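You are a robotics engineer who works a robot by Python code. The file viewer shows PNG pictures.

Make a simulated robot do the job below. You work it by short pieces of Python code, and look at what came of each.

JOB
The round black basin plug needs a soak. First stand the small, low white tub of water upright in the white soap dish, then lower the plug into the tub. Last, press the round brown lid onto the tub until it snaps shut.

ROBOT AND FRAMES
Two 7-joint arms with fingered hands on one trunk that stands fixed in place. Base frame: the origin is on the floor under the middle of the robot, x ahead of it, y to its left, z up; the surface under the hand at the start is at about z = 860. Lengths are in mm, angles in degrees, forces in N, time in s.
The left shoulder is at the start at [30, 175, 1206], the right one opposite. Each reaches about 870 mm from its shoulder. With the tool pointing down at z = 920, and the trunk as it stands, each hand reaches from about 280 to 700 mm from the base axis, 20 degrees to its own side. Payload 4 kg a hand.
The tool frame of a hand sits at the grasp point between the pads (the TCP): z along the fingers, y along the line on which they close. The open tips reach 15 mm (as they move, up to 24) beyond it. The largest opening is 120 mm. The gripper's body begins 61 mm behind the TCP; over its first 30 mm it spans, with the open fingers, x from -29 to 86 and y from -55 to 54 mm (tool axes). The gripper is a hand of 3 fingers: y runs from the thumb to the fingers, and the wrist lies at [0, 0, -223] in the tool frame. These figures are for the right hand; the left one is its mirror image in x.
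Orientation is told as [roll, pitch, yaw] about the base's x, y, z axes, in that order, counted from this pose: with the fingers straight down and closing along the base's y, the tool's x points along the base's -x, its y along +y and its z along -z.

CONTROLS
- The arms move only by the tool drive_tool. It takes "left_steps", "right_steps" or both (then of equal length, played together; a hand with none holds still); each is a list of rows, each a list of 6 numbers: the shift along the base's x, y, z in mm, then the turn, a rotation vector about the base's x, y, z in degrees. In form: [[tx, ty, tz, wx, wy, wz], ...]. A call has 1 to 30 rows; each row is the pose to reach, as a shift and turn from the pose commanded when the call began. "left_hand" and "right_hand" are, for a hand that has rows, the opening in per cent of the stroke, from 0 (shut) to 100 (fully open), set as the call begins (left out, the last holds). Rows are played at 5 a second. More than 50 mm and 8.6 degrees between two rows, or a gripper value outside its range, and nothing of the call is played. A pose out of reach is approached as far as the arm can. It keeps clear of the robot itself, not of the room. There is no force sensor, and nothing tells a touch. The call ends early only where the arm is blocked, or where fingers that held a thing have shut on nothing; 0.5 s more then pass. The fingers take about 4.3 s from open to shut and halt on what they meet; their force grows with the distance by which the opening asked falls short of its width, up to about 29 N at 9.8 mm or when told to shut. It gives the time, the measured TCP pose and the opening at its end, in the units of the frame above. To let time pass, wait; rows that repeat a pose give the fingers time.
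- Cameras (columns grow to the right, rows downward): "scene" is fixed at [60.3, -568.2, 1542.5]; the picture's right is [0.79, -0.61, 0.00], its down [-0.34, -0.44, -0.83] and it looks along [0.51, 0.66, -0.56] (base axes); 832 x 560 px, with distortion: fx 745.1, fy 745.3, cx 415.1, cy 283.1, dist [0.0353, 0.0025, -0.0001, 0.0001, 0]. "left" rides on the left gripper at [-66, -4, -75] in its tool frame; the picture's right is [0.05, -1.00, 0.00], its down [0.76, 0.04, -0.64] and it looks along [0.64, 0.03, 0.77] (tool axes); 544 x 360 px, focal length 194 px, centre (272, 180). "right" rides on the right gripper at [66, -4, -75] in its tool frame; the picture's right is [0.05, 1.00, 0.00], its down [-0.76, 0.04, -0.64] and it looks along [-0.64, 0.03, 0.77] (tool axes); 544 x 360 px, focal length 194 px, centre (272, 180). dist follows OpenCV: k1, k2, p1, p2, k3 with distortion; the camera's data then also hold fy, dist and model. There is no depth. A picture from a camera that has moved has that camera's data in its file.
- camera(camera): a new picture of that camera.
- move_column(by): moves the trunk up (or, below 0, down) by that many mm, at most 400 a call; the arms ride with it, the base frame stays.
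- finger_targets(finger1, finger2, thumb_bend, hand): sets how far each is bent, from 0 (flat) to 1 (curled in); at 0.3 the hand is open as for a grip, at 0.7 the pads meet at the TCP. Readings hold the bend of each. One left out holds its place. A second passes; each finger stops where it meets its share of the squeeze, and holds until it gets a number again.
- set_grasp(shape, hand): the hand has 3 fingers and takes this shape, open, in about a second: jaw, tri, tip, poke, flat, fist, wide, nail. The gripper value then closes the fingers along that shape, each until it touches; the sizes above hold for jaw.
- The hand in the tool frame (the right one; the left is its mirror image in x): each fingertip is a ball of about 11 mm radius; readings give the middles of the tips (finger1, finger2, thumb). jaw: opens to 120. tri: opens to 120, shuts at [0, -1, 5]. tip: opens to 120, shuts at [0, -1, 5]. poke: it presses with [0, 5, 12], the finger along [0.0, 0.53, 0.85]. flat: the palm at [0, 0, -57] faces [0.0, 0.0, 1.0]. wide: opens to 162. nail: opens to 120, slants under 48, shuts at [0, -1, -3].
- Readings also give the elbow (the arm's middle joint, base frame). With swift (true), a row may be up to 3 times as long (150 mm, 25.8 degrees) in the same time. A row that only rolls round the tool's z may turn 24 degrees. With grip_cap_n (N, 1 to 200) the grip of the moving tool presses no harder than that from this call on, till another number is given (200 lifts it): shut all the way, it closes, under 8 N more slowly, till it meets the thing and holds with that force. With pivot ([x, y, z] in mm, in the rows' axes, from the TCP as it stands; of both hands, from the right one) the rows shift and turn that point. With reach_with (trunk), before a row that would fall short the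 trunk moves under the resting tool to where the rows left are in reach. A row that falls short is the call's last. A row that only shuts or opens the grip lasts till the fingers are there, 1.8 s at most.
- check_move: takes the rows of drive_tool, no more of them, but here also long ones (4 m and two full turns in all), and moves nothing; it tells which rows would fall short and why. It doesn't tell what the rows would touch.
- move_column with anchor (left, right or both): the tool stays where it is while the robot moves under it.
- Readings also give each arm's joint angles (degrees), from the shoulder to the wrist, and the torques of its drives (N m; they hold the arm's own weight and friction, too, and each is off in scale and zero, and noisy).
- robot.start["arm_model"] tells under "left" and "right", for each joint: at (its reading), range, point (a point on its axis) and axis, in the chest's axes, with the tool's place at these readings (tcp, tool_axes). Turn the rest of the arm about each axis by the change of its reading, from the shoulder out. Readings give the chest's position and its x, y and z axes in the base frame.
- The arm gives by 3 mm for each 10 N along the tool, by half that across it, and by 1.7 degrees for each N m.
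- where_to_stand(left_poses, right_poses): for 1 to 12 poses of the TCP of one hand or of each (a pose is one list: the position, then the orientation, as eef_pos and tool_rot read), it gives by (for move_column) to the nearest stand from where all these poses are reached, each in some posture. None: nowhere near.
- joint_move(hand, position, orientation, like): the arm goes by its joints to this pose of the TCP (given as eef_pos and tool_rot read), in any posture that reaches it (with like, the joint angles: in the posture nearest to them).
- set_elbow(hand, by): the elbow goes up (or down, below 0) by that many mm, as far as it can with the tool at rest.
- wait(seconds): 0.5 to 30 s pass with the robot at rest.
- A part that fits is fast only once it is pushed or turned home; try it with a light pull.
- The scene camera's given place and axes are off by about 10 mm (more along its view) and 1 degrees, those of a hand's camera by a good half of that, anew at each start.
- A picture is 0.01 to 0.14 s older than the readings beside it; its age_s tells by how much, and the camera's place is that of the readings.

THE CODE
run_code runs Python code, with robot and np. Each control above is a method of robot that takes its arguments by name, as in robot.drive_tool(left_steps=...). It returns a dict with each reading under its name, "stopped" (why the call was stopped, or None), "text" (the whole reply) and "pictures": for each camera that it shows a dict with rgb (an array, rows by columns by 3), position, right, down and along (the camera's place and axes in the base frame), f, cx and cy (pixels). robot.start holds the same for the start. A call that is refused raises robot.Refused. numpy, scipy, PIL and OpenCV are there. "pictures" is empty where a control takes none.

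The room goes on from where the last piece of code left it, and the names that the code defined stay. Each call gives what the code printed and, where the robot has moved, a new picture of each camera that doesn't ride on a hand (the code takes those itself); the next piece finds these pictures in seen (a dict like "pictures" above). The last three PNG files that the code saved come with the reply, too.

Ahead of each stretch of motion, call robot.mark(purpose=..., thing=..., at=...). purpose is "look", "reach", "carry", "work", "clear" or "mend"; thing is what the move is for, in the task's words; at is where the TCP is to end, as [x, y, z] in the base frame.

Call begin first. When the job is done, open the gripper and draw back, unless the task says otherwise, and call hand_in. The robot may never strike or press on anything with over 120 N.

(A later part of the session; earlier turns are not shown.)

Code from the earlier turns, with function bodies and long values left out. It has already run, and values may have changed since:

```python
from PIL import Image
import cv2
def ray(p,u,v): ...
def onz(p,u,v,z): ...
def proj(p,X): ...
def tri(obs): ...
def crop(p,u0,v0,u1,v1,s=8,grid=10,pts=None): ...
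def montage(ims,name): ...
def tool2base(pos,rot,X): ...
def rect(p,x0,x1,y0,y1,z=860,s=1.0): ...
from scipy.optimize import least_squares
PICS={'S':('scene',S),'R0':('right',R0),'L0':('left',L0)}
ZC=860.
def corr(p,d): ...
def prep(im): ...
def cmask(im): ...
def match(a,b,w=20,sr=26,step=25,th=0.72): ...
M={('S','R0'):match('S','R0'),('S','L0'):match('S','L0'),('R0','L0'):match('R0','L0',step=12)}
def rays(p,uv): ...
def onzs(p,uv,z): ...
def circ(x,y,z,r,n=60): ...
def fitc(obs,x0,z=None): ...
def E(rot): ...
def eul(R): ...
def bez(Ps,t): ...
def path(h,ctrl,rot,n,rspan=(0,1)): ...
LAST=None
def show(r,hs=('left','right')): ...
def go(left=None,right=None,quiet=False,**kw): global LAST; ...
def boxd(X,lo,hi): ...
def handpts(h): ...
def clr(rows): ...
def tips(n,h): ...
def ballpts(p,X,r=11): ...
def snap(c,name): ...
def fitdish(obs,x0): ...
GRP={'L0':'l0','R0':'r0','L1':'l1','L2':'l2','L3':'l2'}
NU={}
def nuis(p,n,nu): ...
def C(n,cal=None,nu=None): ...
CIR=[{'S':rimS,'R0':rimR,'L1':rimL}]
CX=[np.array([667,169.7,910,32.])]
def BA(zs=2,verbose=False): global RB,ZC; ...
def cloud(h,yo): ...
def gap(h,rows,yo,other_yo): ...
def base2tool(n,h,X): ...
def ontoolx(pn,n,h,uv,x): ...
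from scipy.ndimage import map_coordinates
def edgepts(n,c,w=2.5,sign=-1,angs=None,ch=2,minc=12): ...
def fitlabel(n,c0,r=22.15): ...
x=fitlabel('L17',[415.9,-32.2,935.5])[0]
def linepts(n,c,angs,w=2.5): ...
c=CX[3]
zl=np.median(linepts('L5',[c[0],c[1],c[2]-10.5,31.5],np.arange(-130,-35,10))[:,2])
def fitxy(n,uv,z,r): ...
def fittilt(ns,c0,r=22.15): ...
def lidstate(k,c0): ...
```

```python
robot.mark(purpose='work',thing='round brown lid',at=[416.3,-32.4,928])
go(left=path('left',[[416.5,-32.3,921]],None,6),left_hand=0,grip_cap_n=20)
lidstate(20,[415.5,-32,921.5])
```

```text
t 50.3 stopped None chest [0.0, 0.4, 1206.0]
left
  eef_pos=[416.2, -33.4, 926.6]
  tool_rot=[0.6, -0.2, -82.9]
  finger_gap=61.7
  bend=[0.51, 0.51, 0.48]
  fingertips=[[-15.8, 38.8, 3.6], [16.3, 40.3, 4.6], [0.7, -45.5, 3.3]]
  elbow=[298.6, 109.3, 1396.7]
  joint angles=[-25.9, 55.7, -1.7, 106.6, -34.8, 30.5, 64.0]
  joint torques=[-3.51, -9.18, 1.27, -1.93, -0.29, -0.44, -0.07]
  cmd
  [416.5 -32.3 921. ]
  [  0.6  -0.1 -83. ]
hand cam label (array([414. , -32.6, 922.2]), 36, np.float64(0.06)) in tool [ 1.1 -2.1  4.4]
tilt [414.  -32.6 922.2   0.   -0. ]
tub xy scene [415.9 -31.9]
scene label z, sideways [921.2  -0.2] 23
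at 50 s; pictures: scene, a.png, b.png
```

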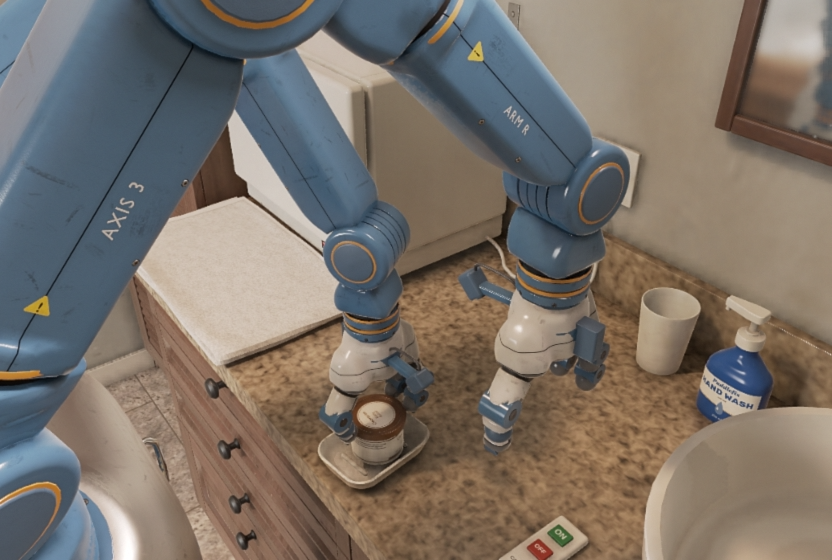

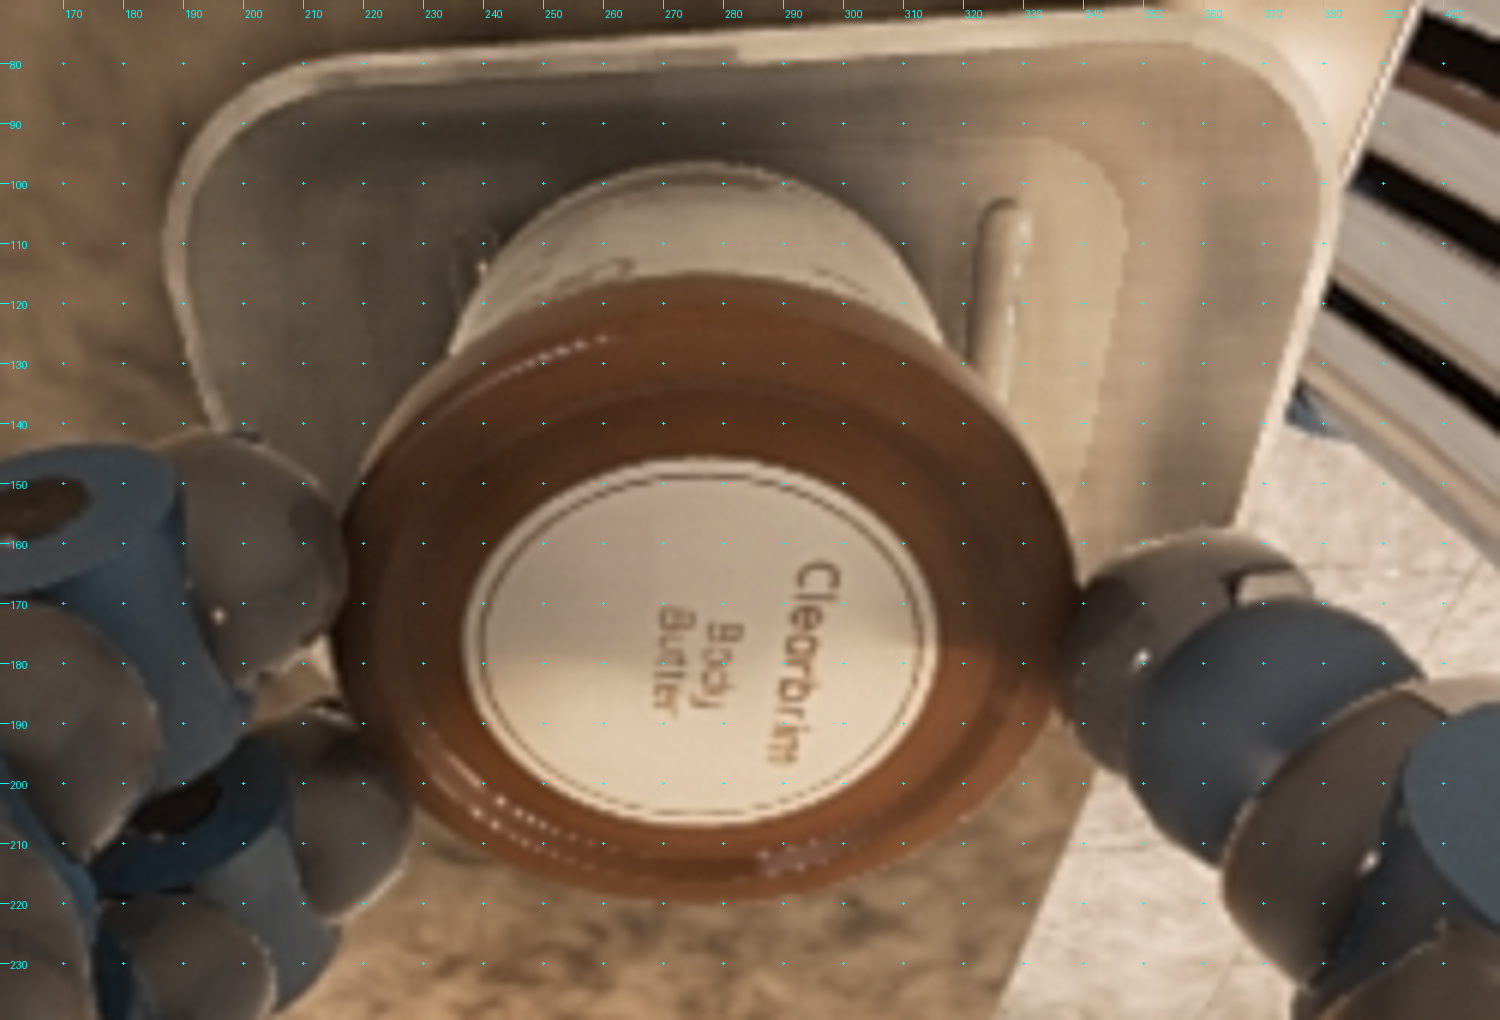

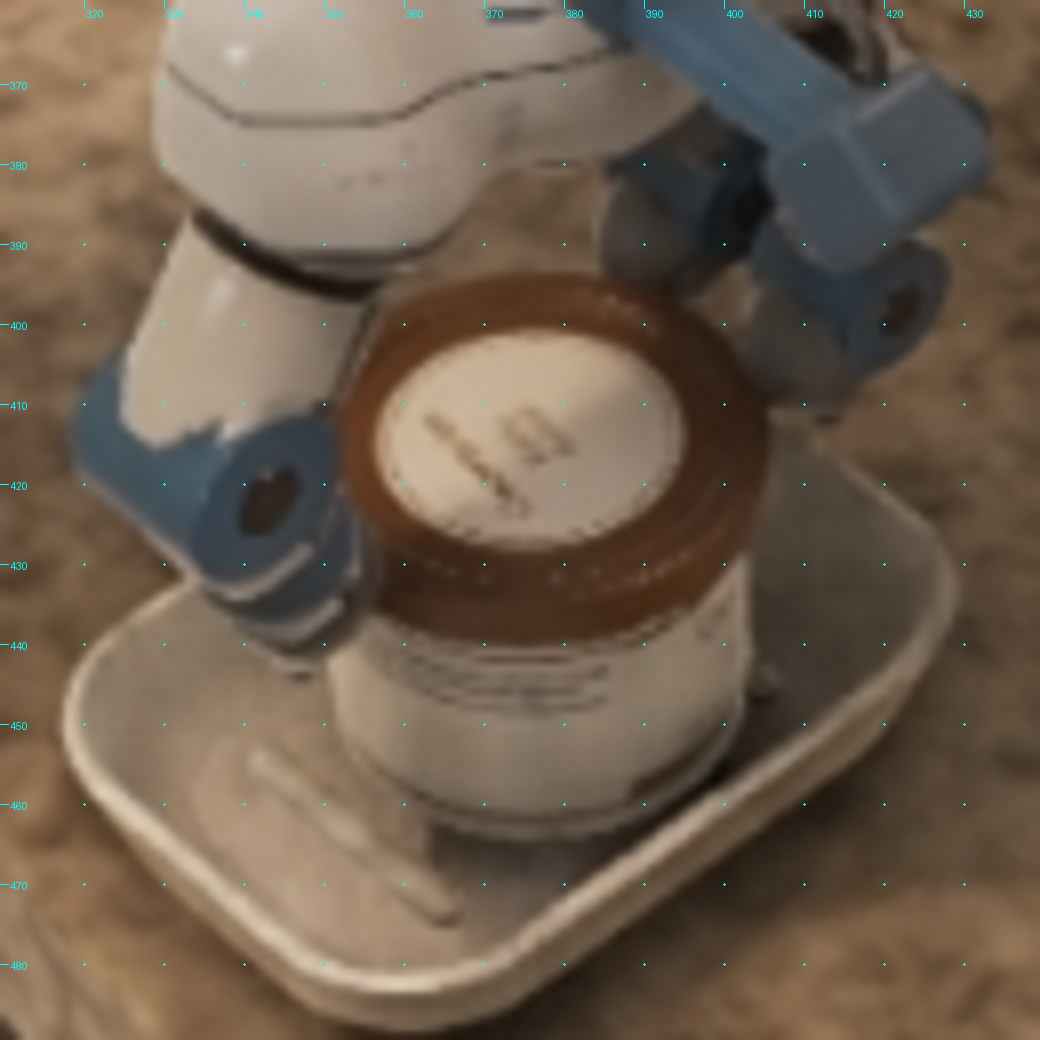

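```python
robot.mark(purpose='work',thing='round brown lid',at=[416.3,-32.4,925])
go(left=path('left',[[416.5,-32.3,915.5]],None,5),left_hand=0,grip_cap_n=28)
lidstate(21,[415.5,-32,921])
def prof(n):
    p=C(n);g=p['rgb'][...,1].astype(np.float32);zs=np.arange(904,918,.1);V=[]
    for a in np.radians(np.arange(-140,-85,2)):
        uv=proj(p,np.stack([np.full(len(zs),415.7+32*np.cos(a)),np.full(len(zs),-31.9+32*np.sin(a)),zs],1));V.append(map_coordinates(g,[uv[:,1],uv[:,0]],order=3))
    v=np.mean(V,0);d=np.gradient(v);return zs[d.argmin()].round(1),v[::10].round()
for k in (18,19,20,21):print(k,prof(f'S{k}'))
montage([crop(C(f'S{k}'),360,420,405,470,9,grid=0) for k in (18,19,20,21)],'c.png')
```

```text
t 51.4 stopped None chest [-1.5, -0.1, 1206.0]
left
  eef_pos=[416.1, -33.9, 922.5]
  tool_rot=[0.6, -0.2, -82.9]
  finger_gap=61.1
  bend=[0.51, 0.51, 0.48]
  fingertips=[[-16.9, 38.2, 4.3], [18.7, 39.2, 3.7], [0.5, -44.5, 1.9]]
  elbow=[300.2, 112.7, 1394.8]
  joint angles=[-25.1, 56.3, -0.7, 106.5, -36.9, 30.4, 65.8]
  joint torques=[-4.14, -8.31, 0.67, -1.71, -0.46, -0.62, -0.05]
  cmd
  [416.5 -32.3 915.5]
  [  0.6  -0.1 -83. ]
hand cam label (array([415.5, -32.6, 922. ]), 36, np.float64(0.05)) in tool [ 1.4 -0.4  0.4]
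tilt [415.5 -32.5 921.9  -0.   -0.2]
tub xy scene [415.9 -31.9]
scene label z, sideways [921.4  -0.1] 24
18 (np.float64(912.8), array([109., 108., 110., 114., 100.,  83.,  97., 118., 111.,  82.,  55.,
        46.,  47.,  48.], dtype=float32))
19 (np.float64(912.1), array([109., 108., 110., 114., 100.,  85., 100., 110.,  87.,  60.,  48.,
        47.,  48.,  48.], dtype=float32))
20 (np.float64(911.7), array([106., 106., 109., 112.,  98.,  82.,  89.,  87.,  63.,  47.,  45.,
        45.,  45.,  45.], dtype=float32))
21 (np.float64(911.7), array([107., 107., 109., 112.,  97.,  82.,  89.,  86.,  63.,  48.,  45.,
        46.,  46.,  45.], dtype=float32))
at 51 s; pictures: scene, a.png, b.png, c.png
```

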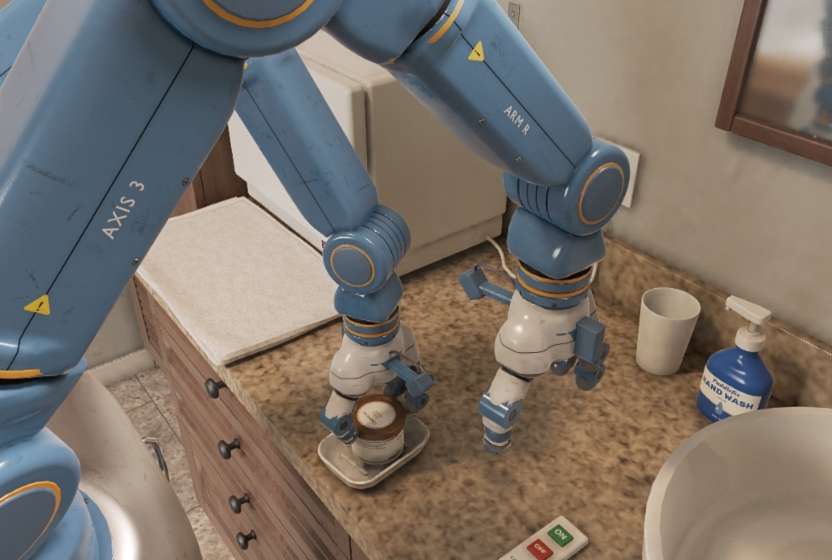

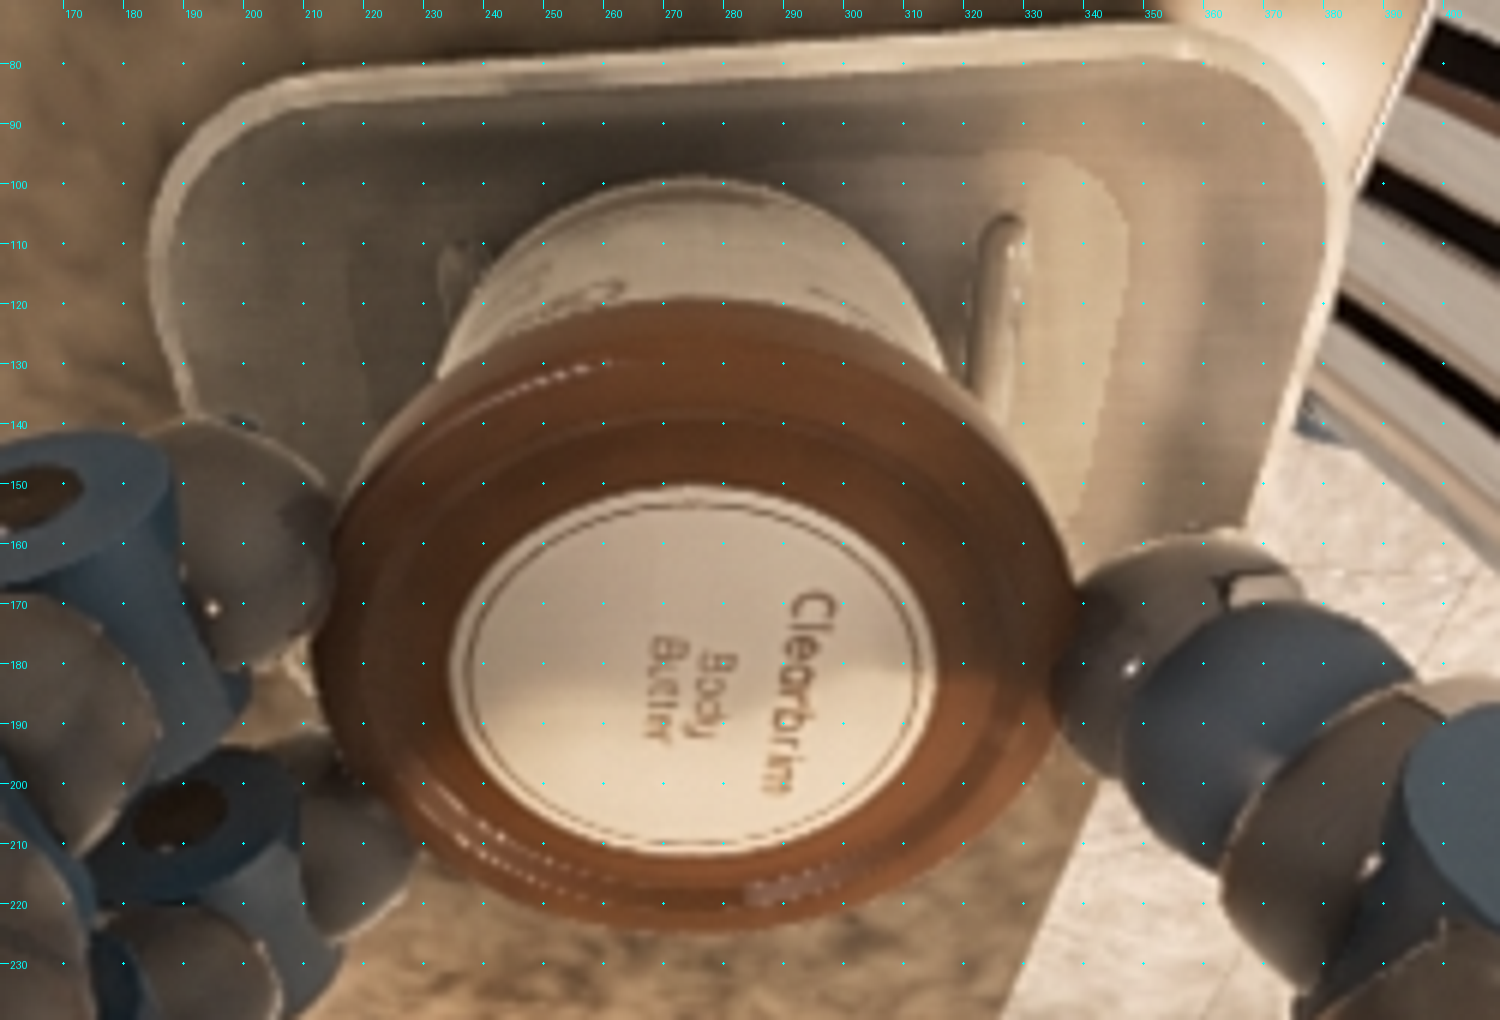

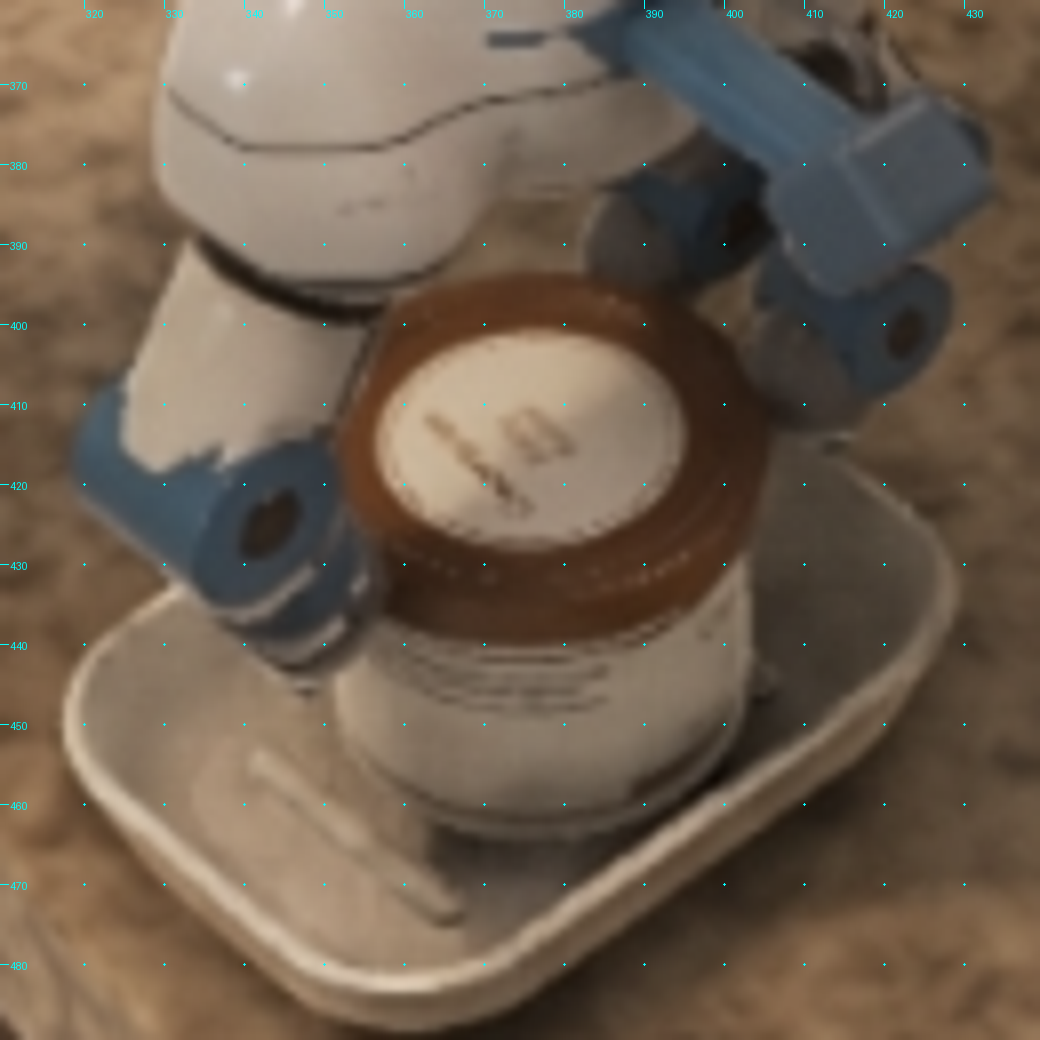

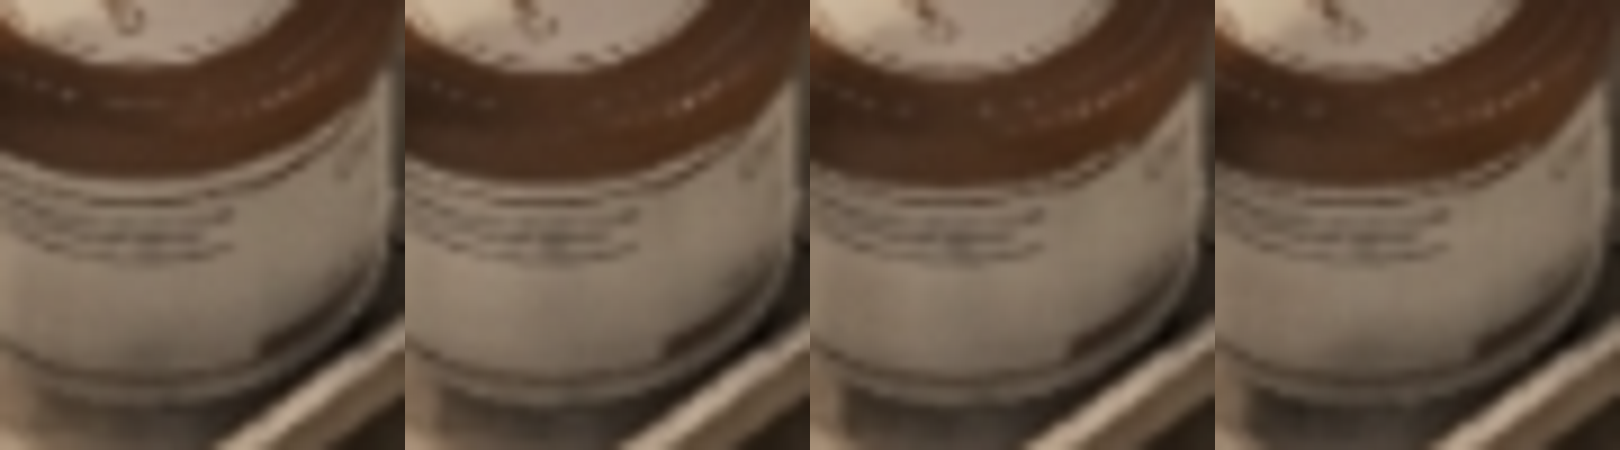

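```python
robot.mark(purpose='work',thing='round brown lid',at=[416.3,-32.7,927])
go(left=path('left',[[416.3,-32.8,927.3]],None,5))
lidstate(22,[415.5,-32,924])
for k in (21,22):print(k,prof(f'S{k}'))
montage([crop(C(f'S{k}'),345,390,415,475,10) for k in (21,22)],'c.png')
```

```text
t 52.7 stopped None chest [0.6, 0.4, 1206.0]
left
  eef_pos=[415.6, -33.6, 927.3]
  tool_rot=[0.5, 0.0, -82.9]
  finger_gap=61.1
  bend=[0.51, 0.51, 0.48]
  fingertips=[[-17.9, 39.1, 4.9], [18.1, 40.0, 4.6], [0.3, -43.7, 2.2]]
  elbow=[298.0, 108.8, 1397.6]
  joint angles=[-25.1, 55.8, -0.7, 106.7, -36.7, 30.9, 65.6]
  joint torques=[-6.14, -16.28, 3.31, -3.4, -0.01, 0.07, -0.06]
  cmd
  [416.3 -32.8 927.3]
  [  0.6  -0.1 -83. ]
hand cam label (array([416.8, -32.6, 923.3]), 36, np.float64(0.09)) in tool [0.8 1.3 4. ]
tilt [416.8 -32.3 922.9   0.4  -0.6]
tub xy scene [413.5 -30.5]
scene label z, sideways [923.3   0.7] 24
21 (np.float64(911.7), array([107., 107., 109., 112.,  97.,  82.,  89.,  86.,  63.,  48.,  45.,
        46.,  46.,  45.], dtype=float32))
22 (np.float64(913.1), array([111., 107., 103., 102., 109., 106.,  94.,  92.,  93.,  75.,  54.,
        46.,  46.,  46.], dtype=float32))
at 53 s; pictures: scene, a.png, b.png, c.png
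```

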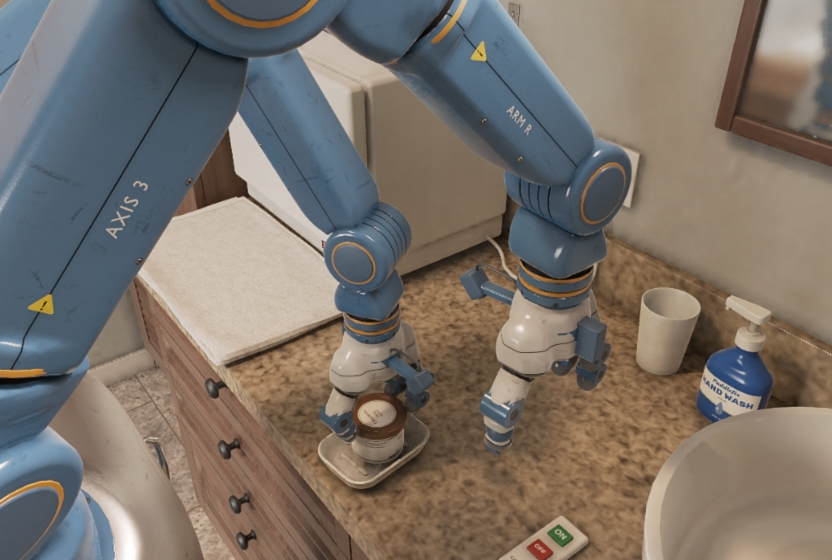

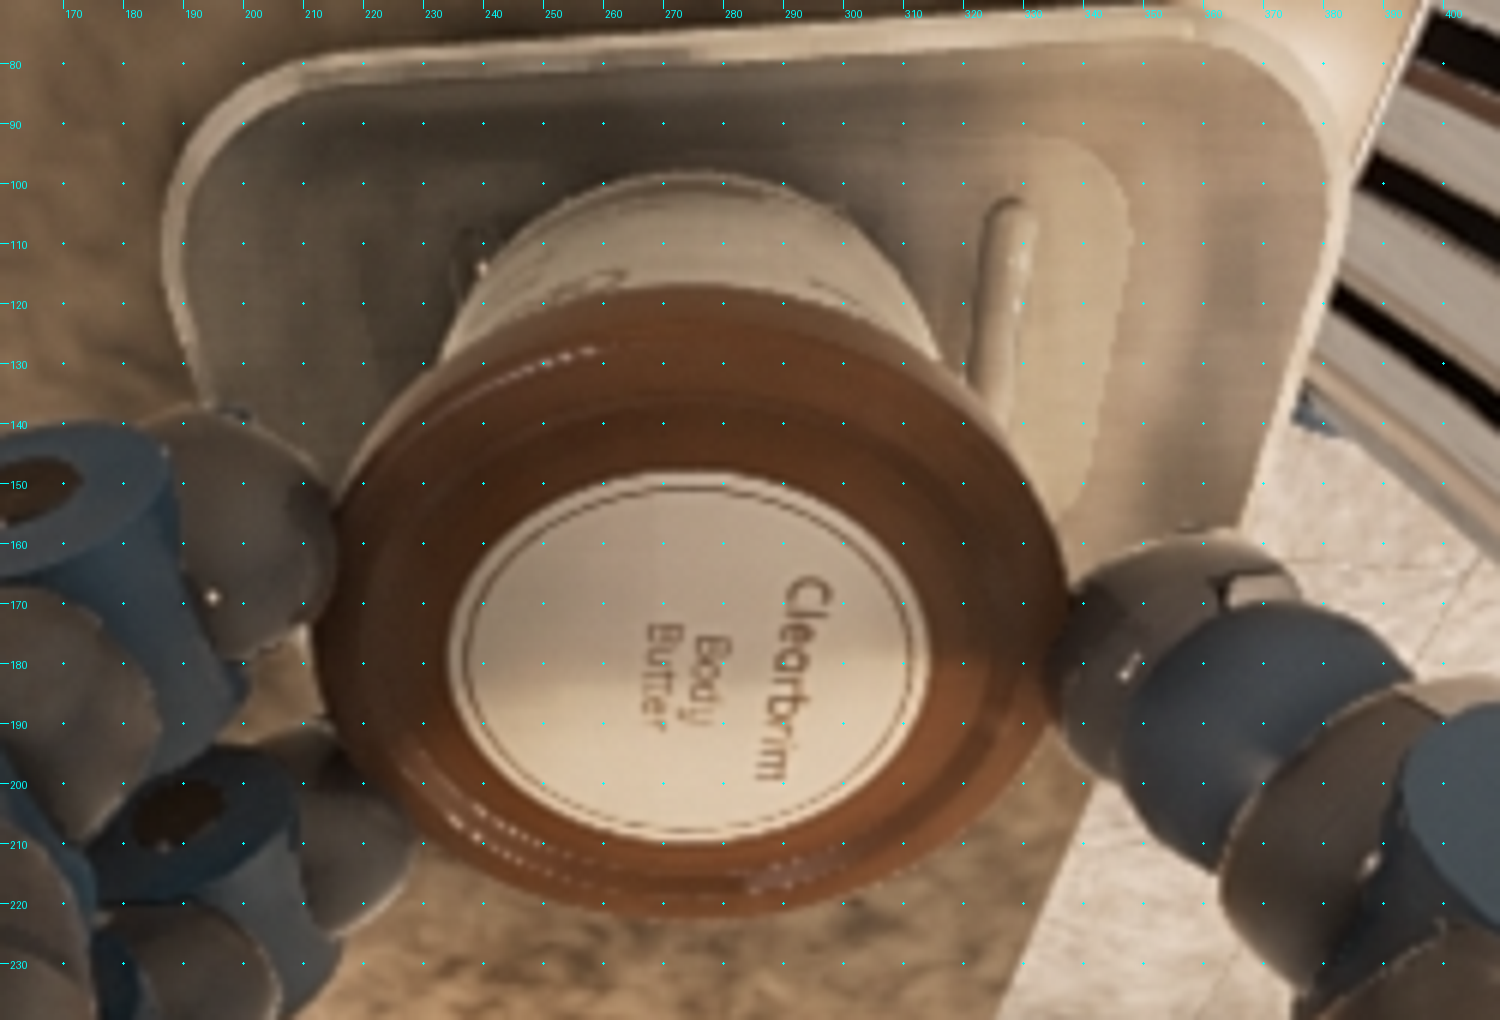

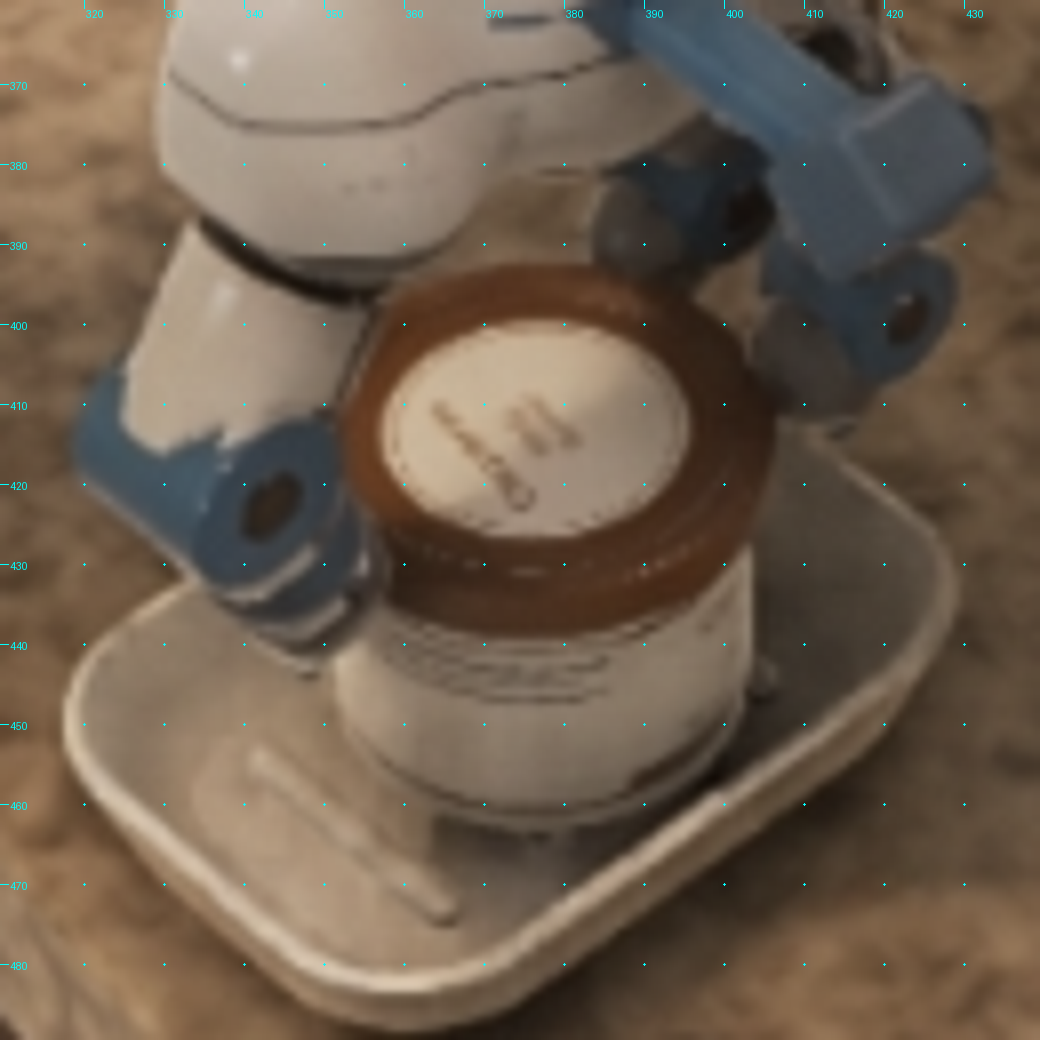

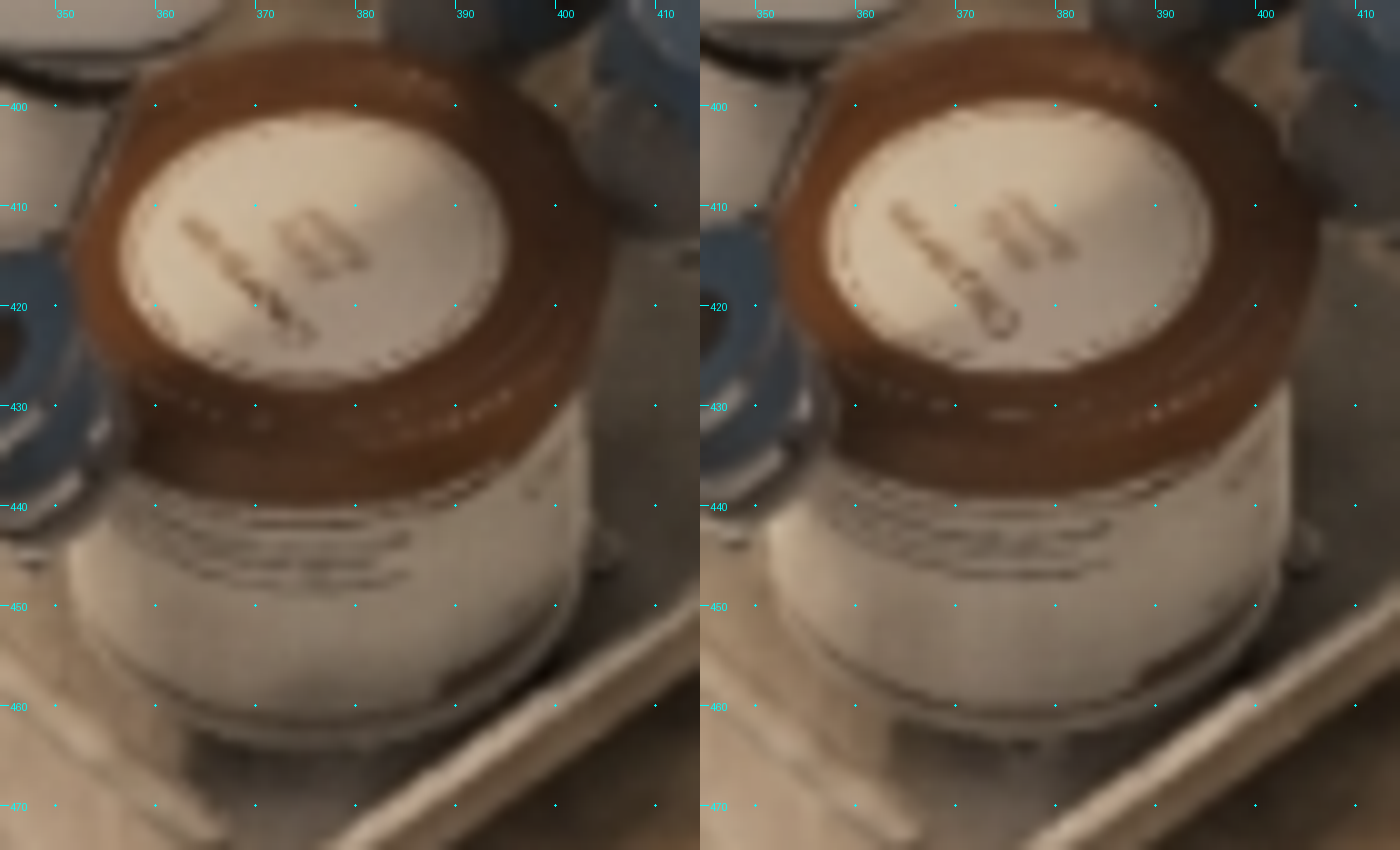

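```python
def posefix(n,ref='S6'):
    GRP[n]=n.lower();NU[n.lower()]=np.zeros(6)
    m=match('L17',n,w=16,step=10,sr=6);ua=np.array([q[1] for q in m]);ub=np.array([q[3] for q in m]);A=onzs(C('L17'),ua,ZC)[:,:2]
    s=least_squares(lambda d:np.r_[((onzs(C(n,nu={n.lower():d}),ub,ZC)[:,:2]-A)/.15).ravel(),d/[1,1,1,.15,.15,.15]],np.zeros(6),loss='soft_l1')
    NU[n.lower()]=s.x;return len(m)
def shift(a,b,box):
    u0,v0,u1,v1=box;A=PICS[a][1]['rgb'].astype(np.float32).mean(2);B=PICS[b][1]['rgb'].astype(np.float32).mean(2)
    A=cv2.GaussianBlur(A,(0,0),.7);B=cv2.GaussianBlur(B,(0,0),.7)
    V,U=np.mgrid[v0:v1,u0:u1];a_=A[V,U].ravel();best=[]
    for dv in np.arange(-3,3,.02):
        best.append((np.corrcoef(a_,map_coordinates(B,[V.ravel()+dv,U.ravel()],order=1))[0,1],dv))
    return round(max(best)[1],2)
for k in (18,19,20,21,22):
    nm=posefix(f'L{k}');x=fitlabel(f'L{k}',[415.8,-32,922.5])[0]
    with np.printoptions(precision=2):
        print(k,nm,'lid',x,'scene dv: lid top',shift('S21',f'S{k}',(370,397,382,405)),'lid near',shift('S21',f'S{k}',(370,424,382,433)),'tub text',shift('S21',f'S{k}',(368,444,382,453)),'tub base',shift('S21',f'S{k}',(370,457,382,465)))
```

```text
18 430 lid [415.52 -31.97 923.26] scene dv: lid top -1.28 lid near -0.8 tub text 0.12 tub base -0.18
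19 434 lid [415.48 -32.48 923.05] scene dv: lid top -0.7 lid near -0.38 tub text 0.0 tub base 0.1
20 413 lid [415.25 -32.01 921.91] scene dv: lid top 0.0 lid near 0.02 tub text 0.0 tub base 0.14
21 366 lid [415.48 -32.15 921.87] scene dv: lid top 0.0 lid near 0.0 tub text 0.0 tub base 0.0
22 394 lid [416.74 -31.64 923.26] scene dv: lid top -1.2 lid near -0.78 tub text -1.38 tub base -0.88
at 53 s; pictures: none, as the robot has not moved
```

```python
robot.mark(purpose='work',thing='round brown lid',at=[416,-33,930])
go(left=path('left',[[416,-33,930.3]],None,2))
snap('scene','S23');snap('left','L23');posefix('L23')
print('lid',fitlabel('L23',[416.5,-32,926])[0])
def shift(a,b,box):
    u0,v0,u1,v1=box;A=PICS[a][1]['rgb'].astype(np.float32).mean(2);B=PICS[b][1]['rgb'].astype(np.float32).mean(2)
    A=cv2.GaussianBlur(A,(0,0),.7);B=cv2.GaussianBlur(B,(0,0),.7)
    V,U=np.mgrid[v0:v1,u0:u1];a_=A[V,U].ravel()
    return round(max((np.corrcoef(a_,map_coordinates(B,[V.ravel()+dv,U.ravel()],order=1))[0,1],dv) for dv in np.arange(-5,2,.02))[1],2)
print([shift('S21','S23',b) for b in [(370,397,382,405),(370,424,382,433),(368,444,382,453),(370,457,382,465)]])
montage([crop(C(f'S{k}'),345,385,415,475,10) for k in (21,23)],'c.png')
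```

```text
t 53.4 stopped None chest [0.8, 0.3, 1206.1]
left
  eef_pos=[416.5, -34.4, 929.3]
  tool_rot=[0.5, 0.0, -82.9]
  finger_gap=60.8
  bend=[0.51, 0.51, 0.48]
  fingertips=[[-17.9, 39.1, 4.9], [18.1, 40.0, 4.6], [0.3, -43.7, 2.2]]
  elbow=[296.3, 114.1, 1399.2]
  joint angles=[-25.3, 55.4, -0.6, 106.9, -36.5, 31.1, 65.6]
  joint torques=[-6.62, -15.85, 3.14, -3.55, 0.01, 0.07, 0.01]
  cmd
  [416.  -33.  930.3]
  [  0.6  -0.1 -83. ]
lid [415.9 -32.6 926. ]
[np.float64(-2.44), np.float64(-2.52), np.float64(-2.56), np.float64(-2.34)]
at 53 s; pictures: scene, c.png
```

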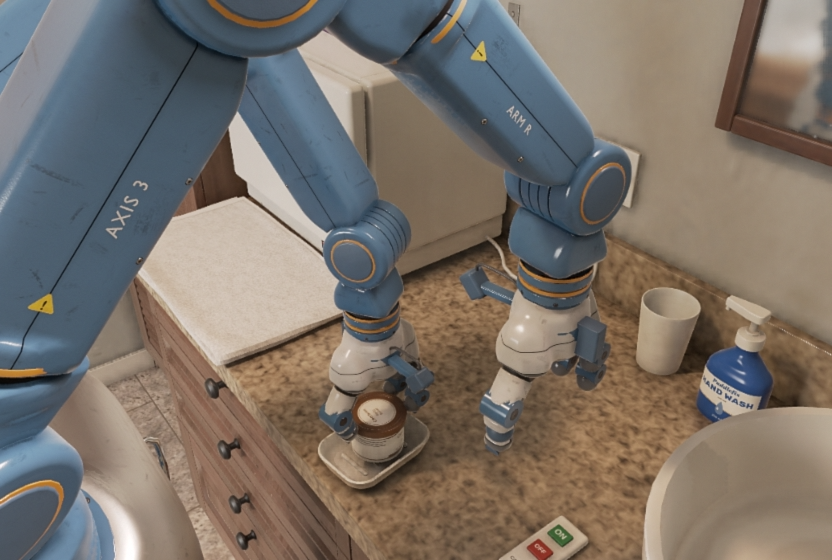

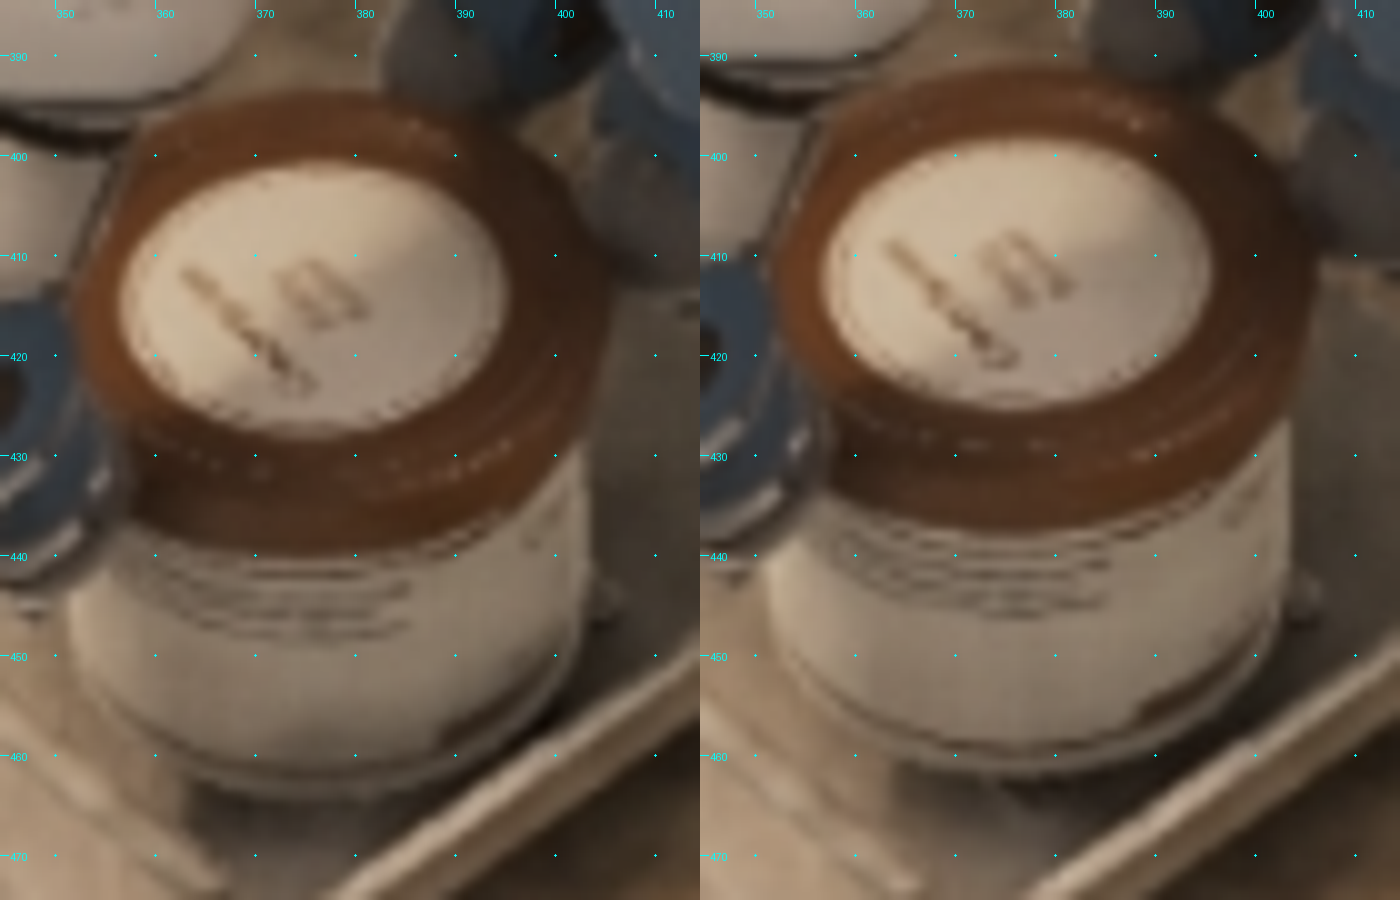

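```python
robot.mark(purpose='work',thing='round brown lid',at=[416,-33,925])
go(left=path('left',[[415.8,-32.8,925]],None,3),quiet=True)
print(LAST['left_eef_pos'],LAST['left_joint torques'])
robot.mark(purpose='clear',thing='round brown lid',at=[420,70,1050])
go(left=[[0]*6],left_hand=76,quiet=True)
print(LAST['left_finger_gap'],LAST['left_fingertips'])
snap('left','L24')
if LAST['left_finger_gap']>80:
    rows=path('left',[[416,-33,990],[416,-10,1030],[420,70,1050]],None,10)
    print(gap('left',rows,84,80),clr(rows))
    go(left=rows,left_hand=90)
snap('scene','S25');snap('left','L25');snap('right','R25')
print([shift('S21','S25',b) for b in [(370,397,382,405),(370,424,382,433),(368,444,382,453),(370,457,382,465)]],prof('S25'))
crop(C('S25'),300,370,450,500,8,grid=0).save('a.png')
montage([Image.fromarray(PICS[n][1]['rgb']) for n in ('S','S25')],'b.png')
```

```text
[416.3, -34.0, 924.5] [-6.2, -14.17, 2.45, -3.36, -0.14, -0.08, 0.03]
90.9 [[-15.6, 55.7, 4.8], [16.4, 56.7, 5.2], [0.5, -58.6, 2.4]]
[ 53.7  54.3  48.   34.4  43.   63.   84.6 102.6 114.5 118.6] [265.1 264.6 262.2 255.3 241.5 221.9 201.5 184.6 173.7 169.9]
t 58.1 stopped None chest [0.5, 0.4, 1206.1]
left
  eef_pos=[419.4, 69.9, 1050.1]
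  tool_rot=[0.6, -0.1, -82.9]
  finger_gap=108.4
  bend=[0.34, 0.34, 0.34]
  fingertips=[[-15.1, 64.9, 4.8], [15.8, 63.4, 5.4], [0.2, -66.3, 3.6]]
  elbow=[228.5, 212.6, 1475.5]
  joint angles=[-15.2, 31.9, 2.7, 114.8, -31.0, 43.4, 49.1]
  joint torques=[-5.6, -11.29, 3.24, -4.25, -0.09, 0.03, -0.01]
  cmd
  [ 420.   70. 1050.]
  [  0.6  -0.1 -83. ]
[np.float64(-0.08), np.float64(0.04), np.float64(-0.0), np.float64(-0.26)] (np.float64(911.6), array([114., 115., 118., 118., 103.,  91.,  98.,  93.,  68.,  53.,  51.,
        51.,  51.,  50.], dtype=float32))
at 58 s; pictures: scene, a.png, b.png
```

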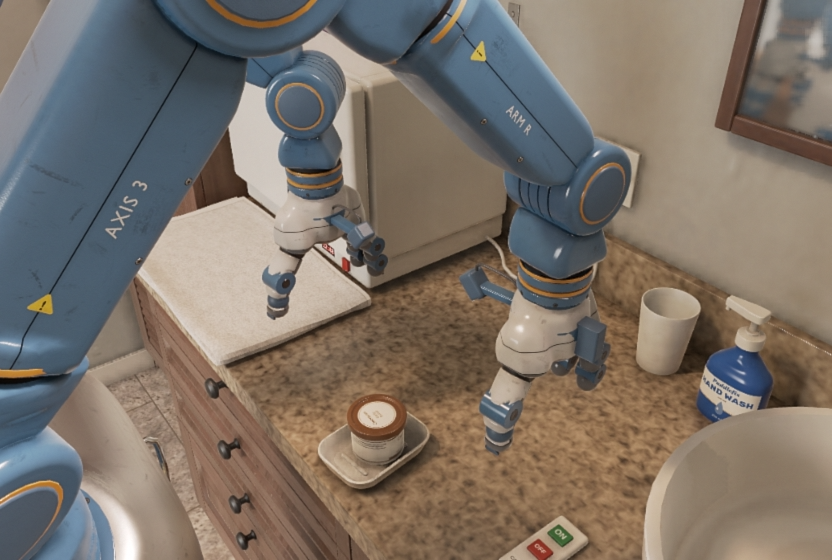

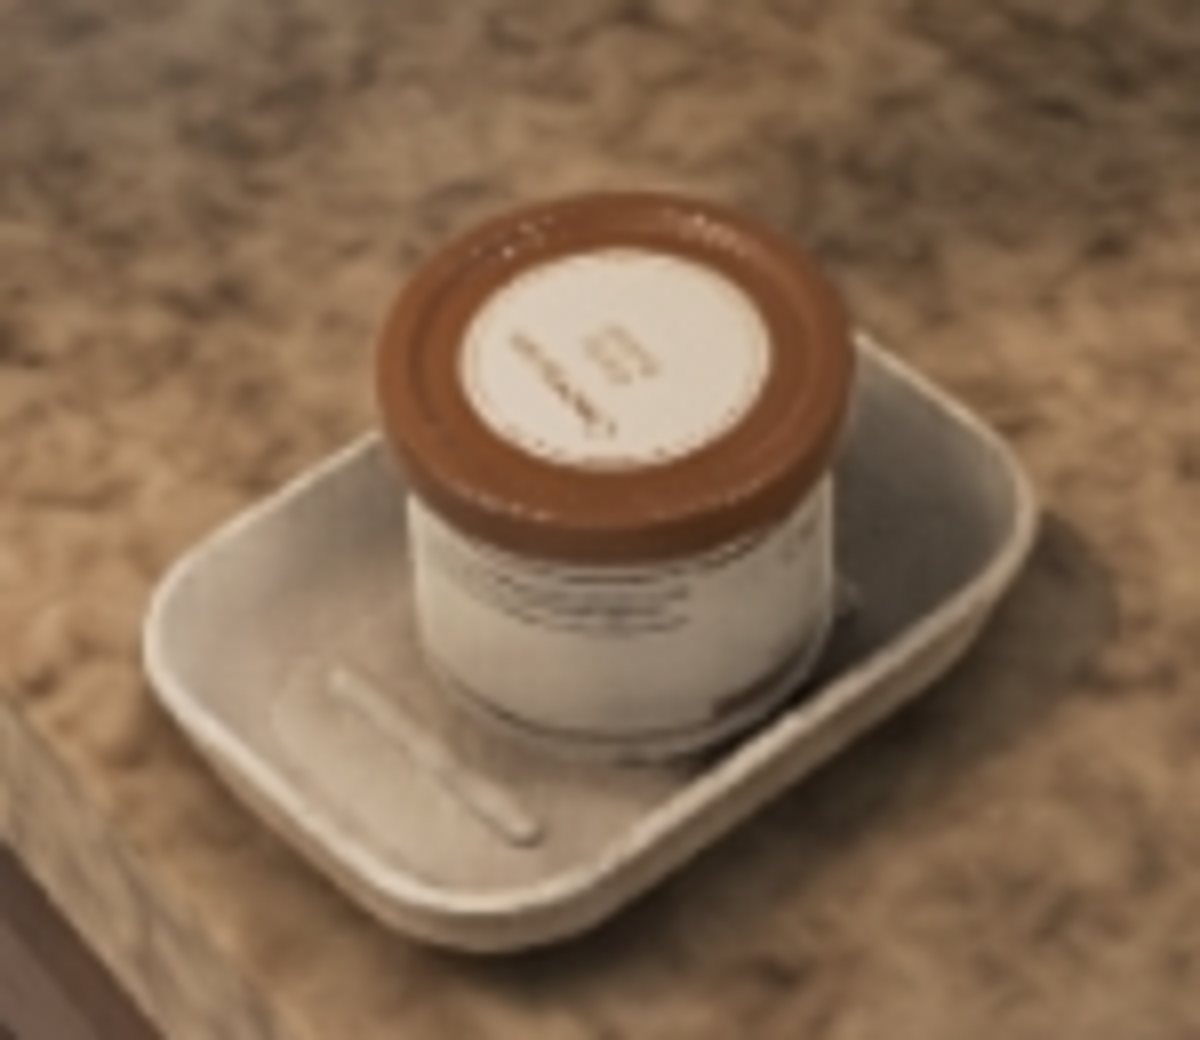

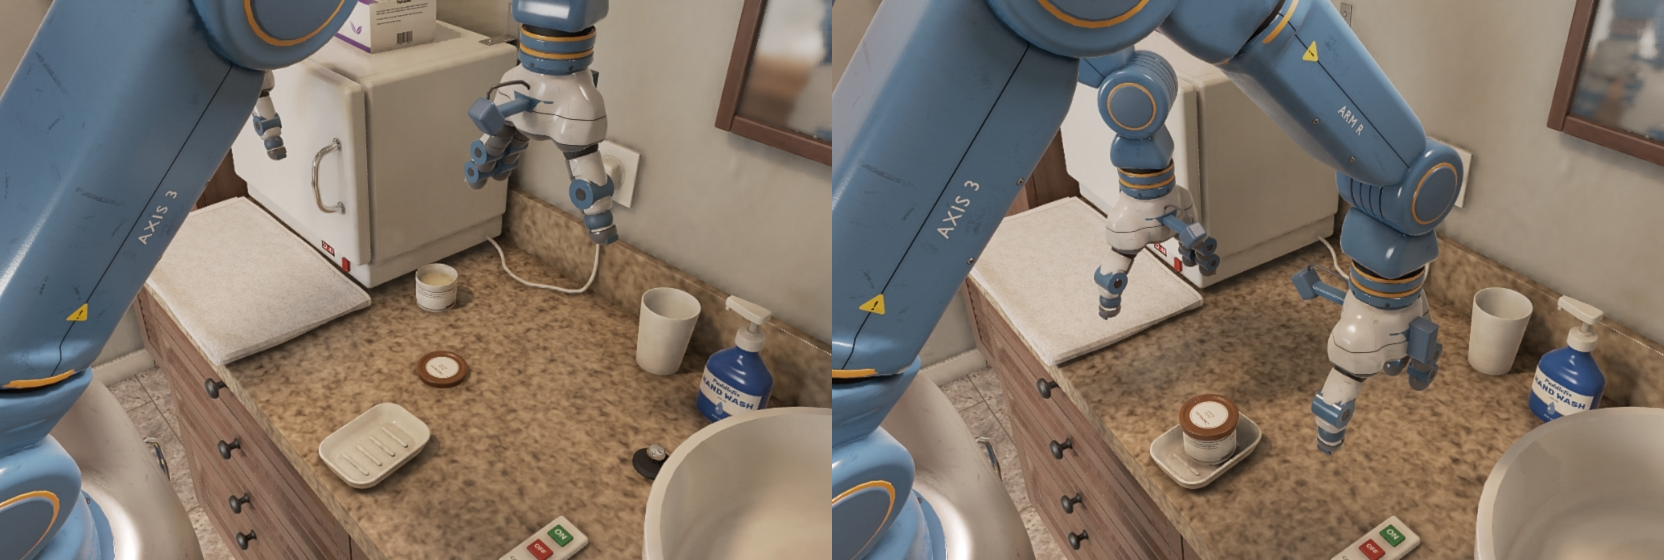

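Request:
hand_in()

```text
Handed in.
```

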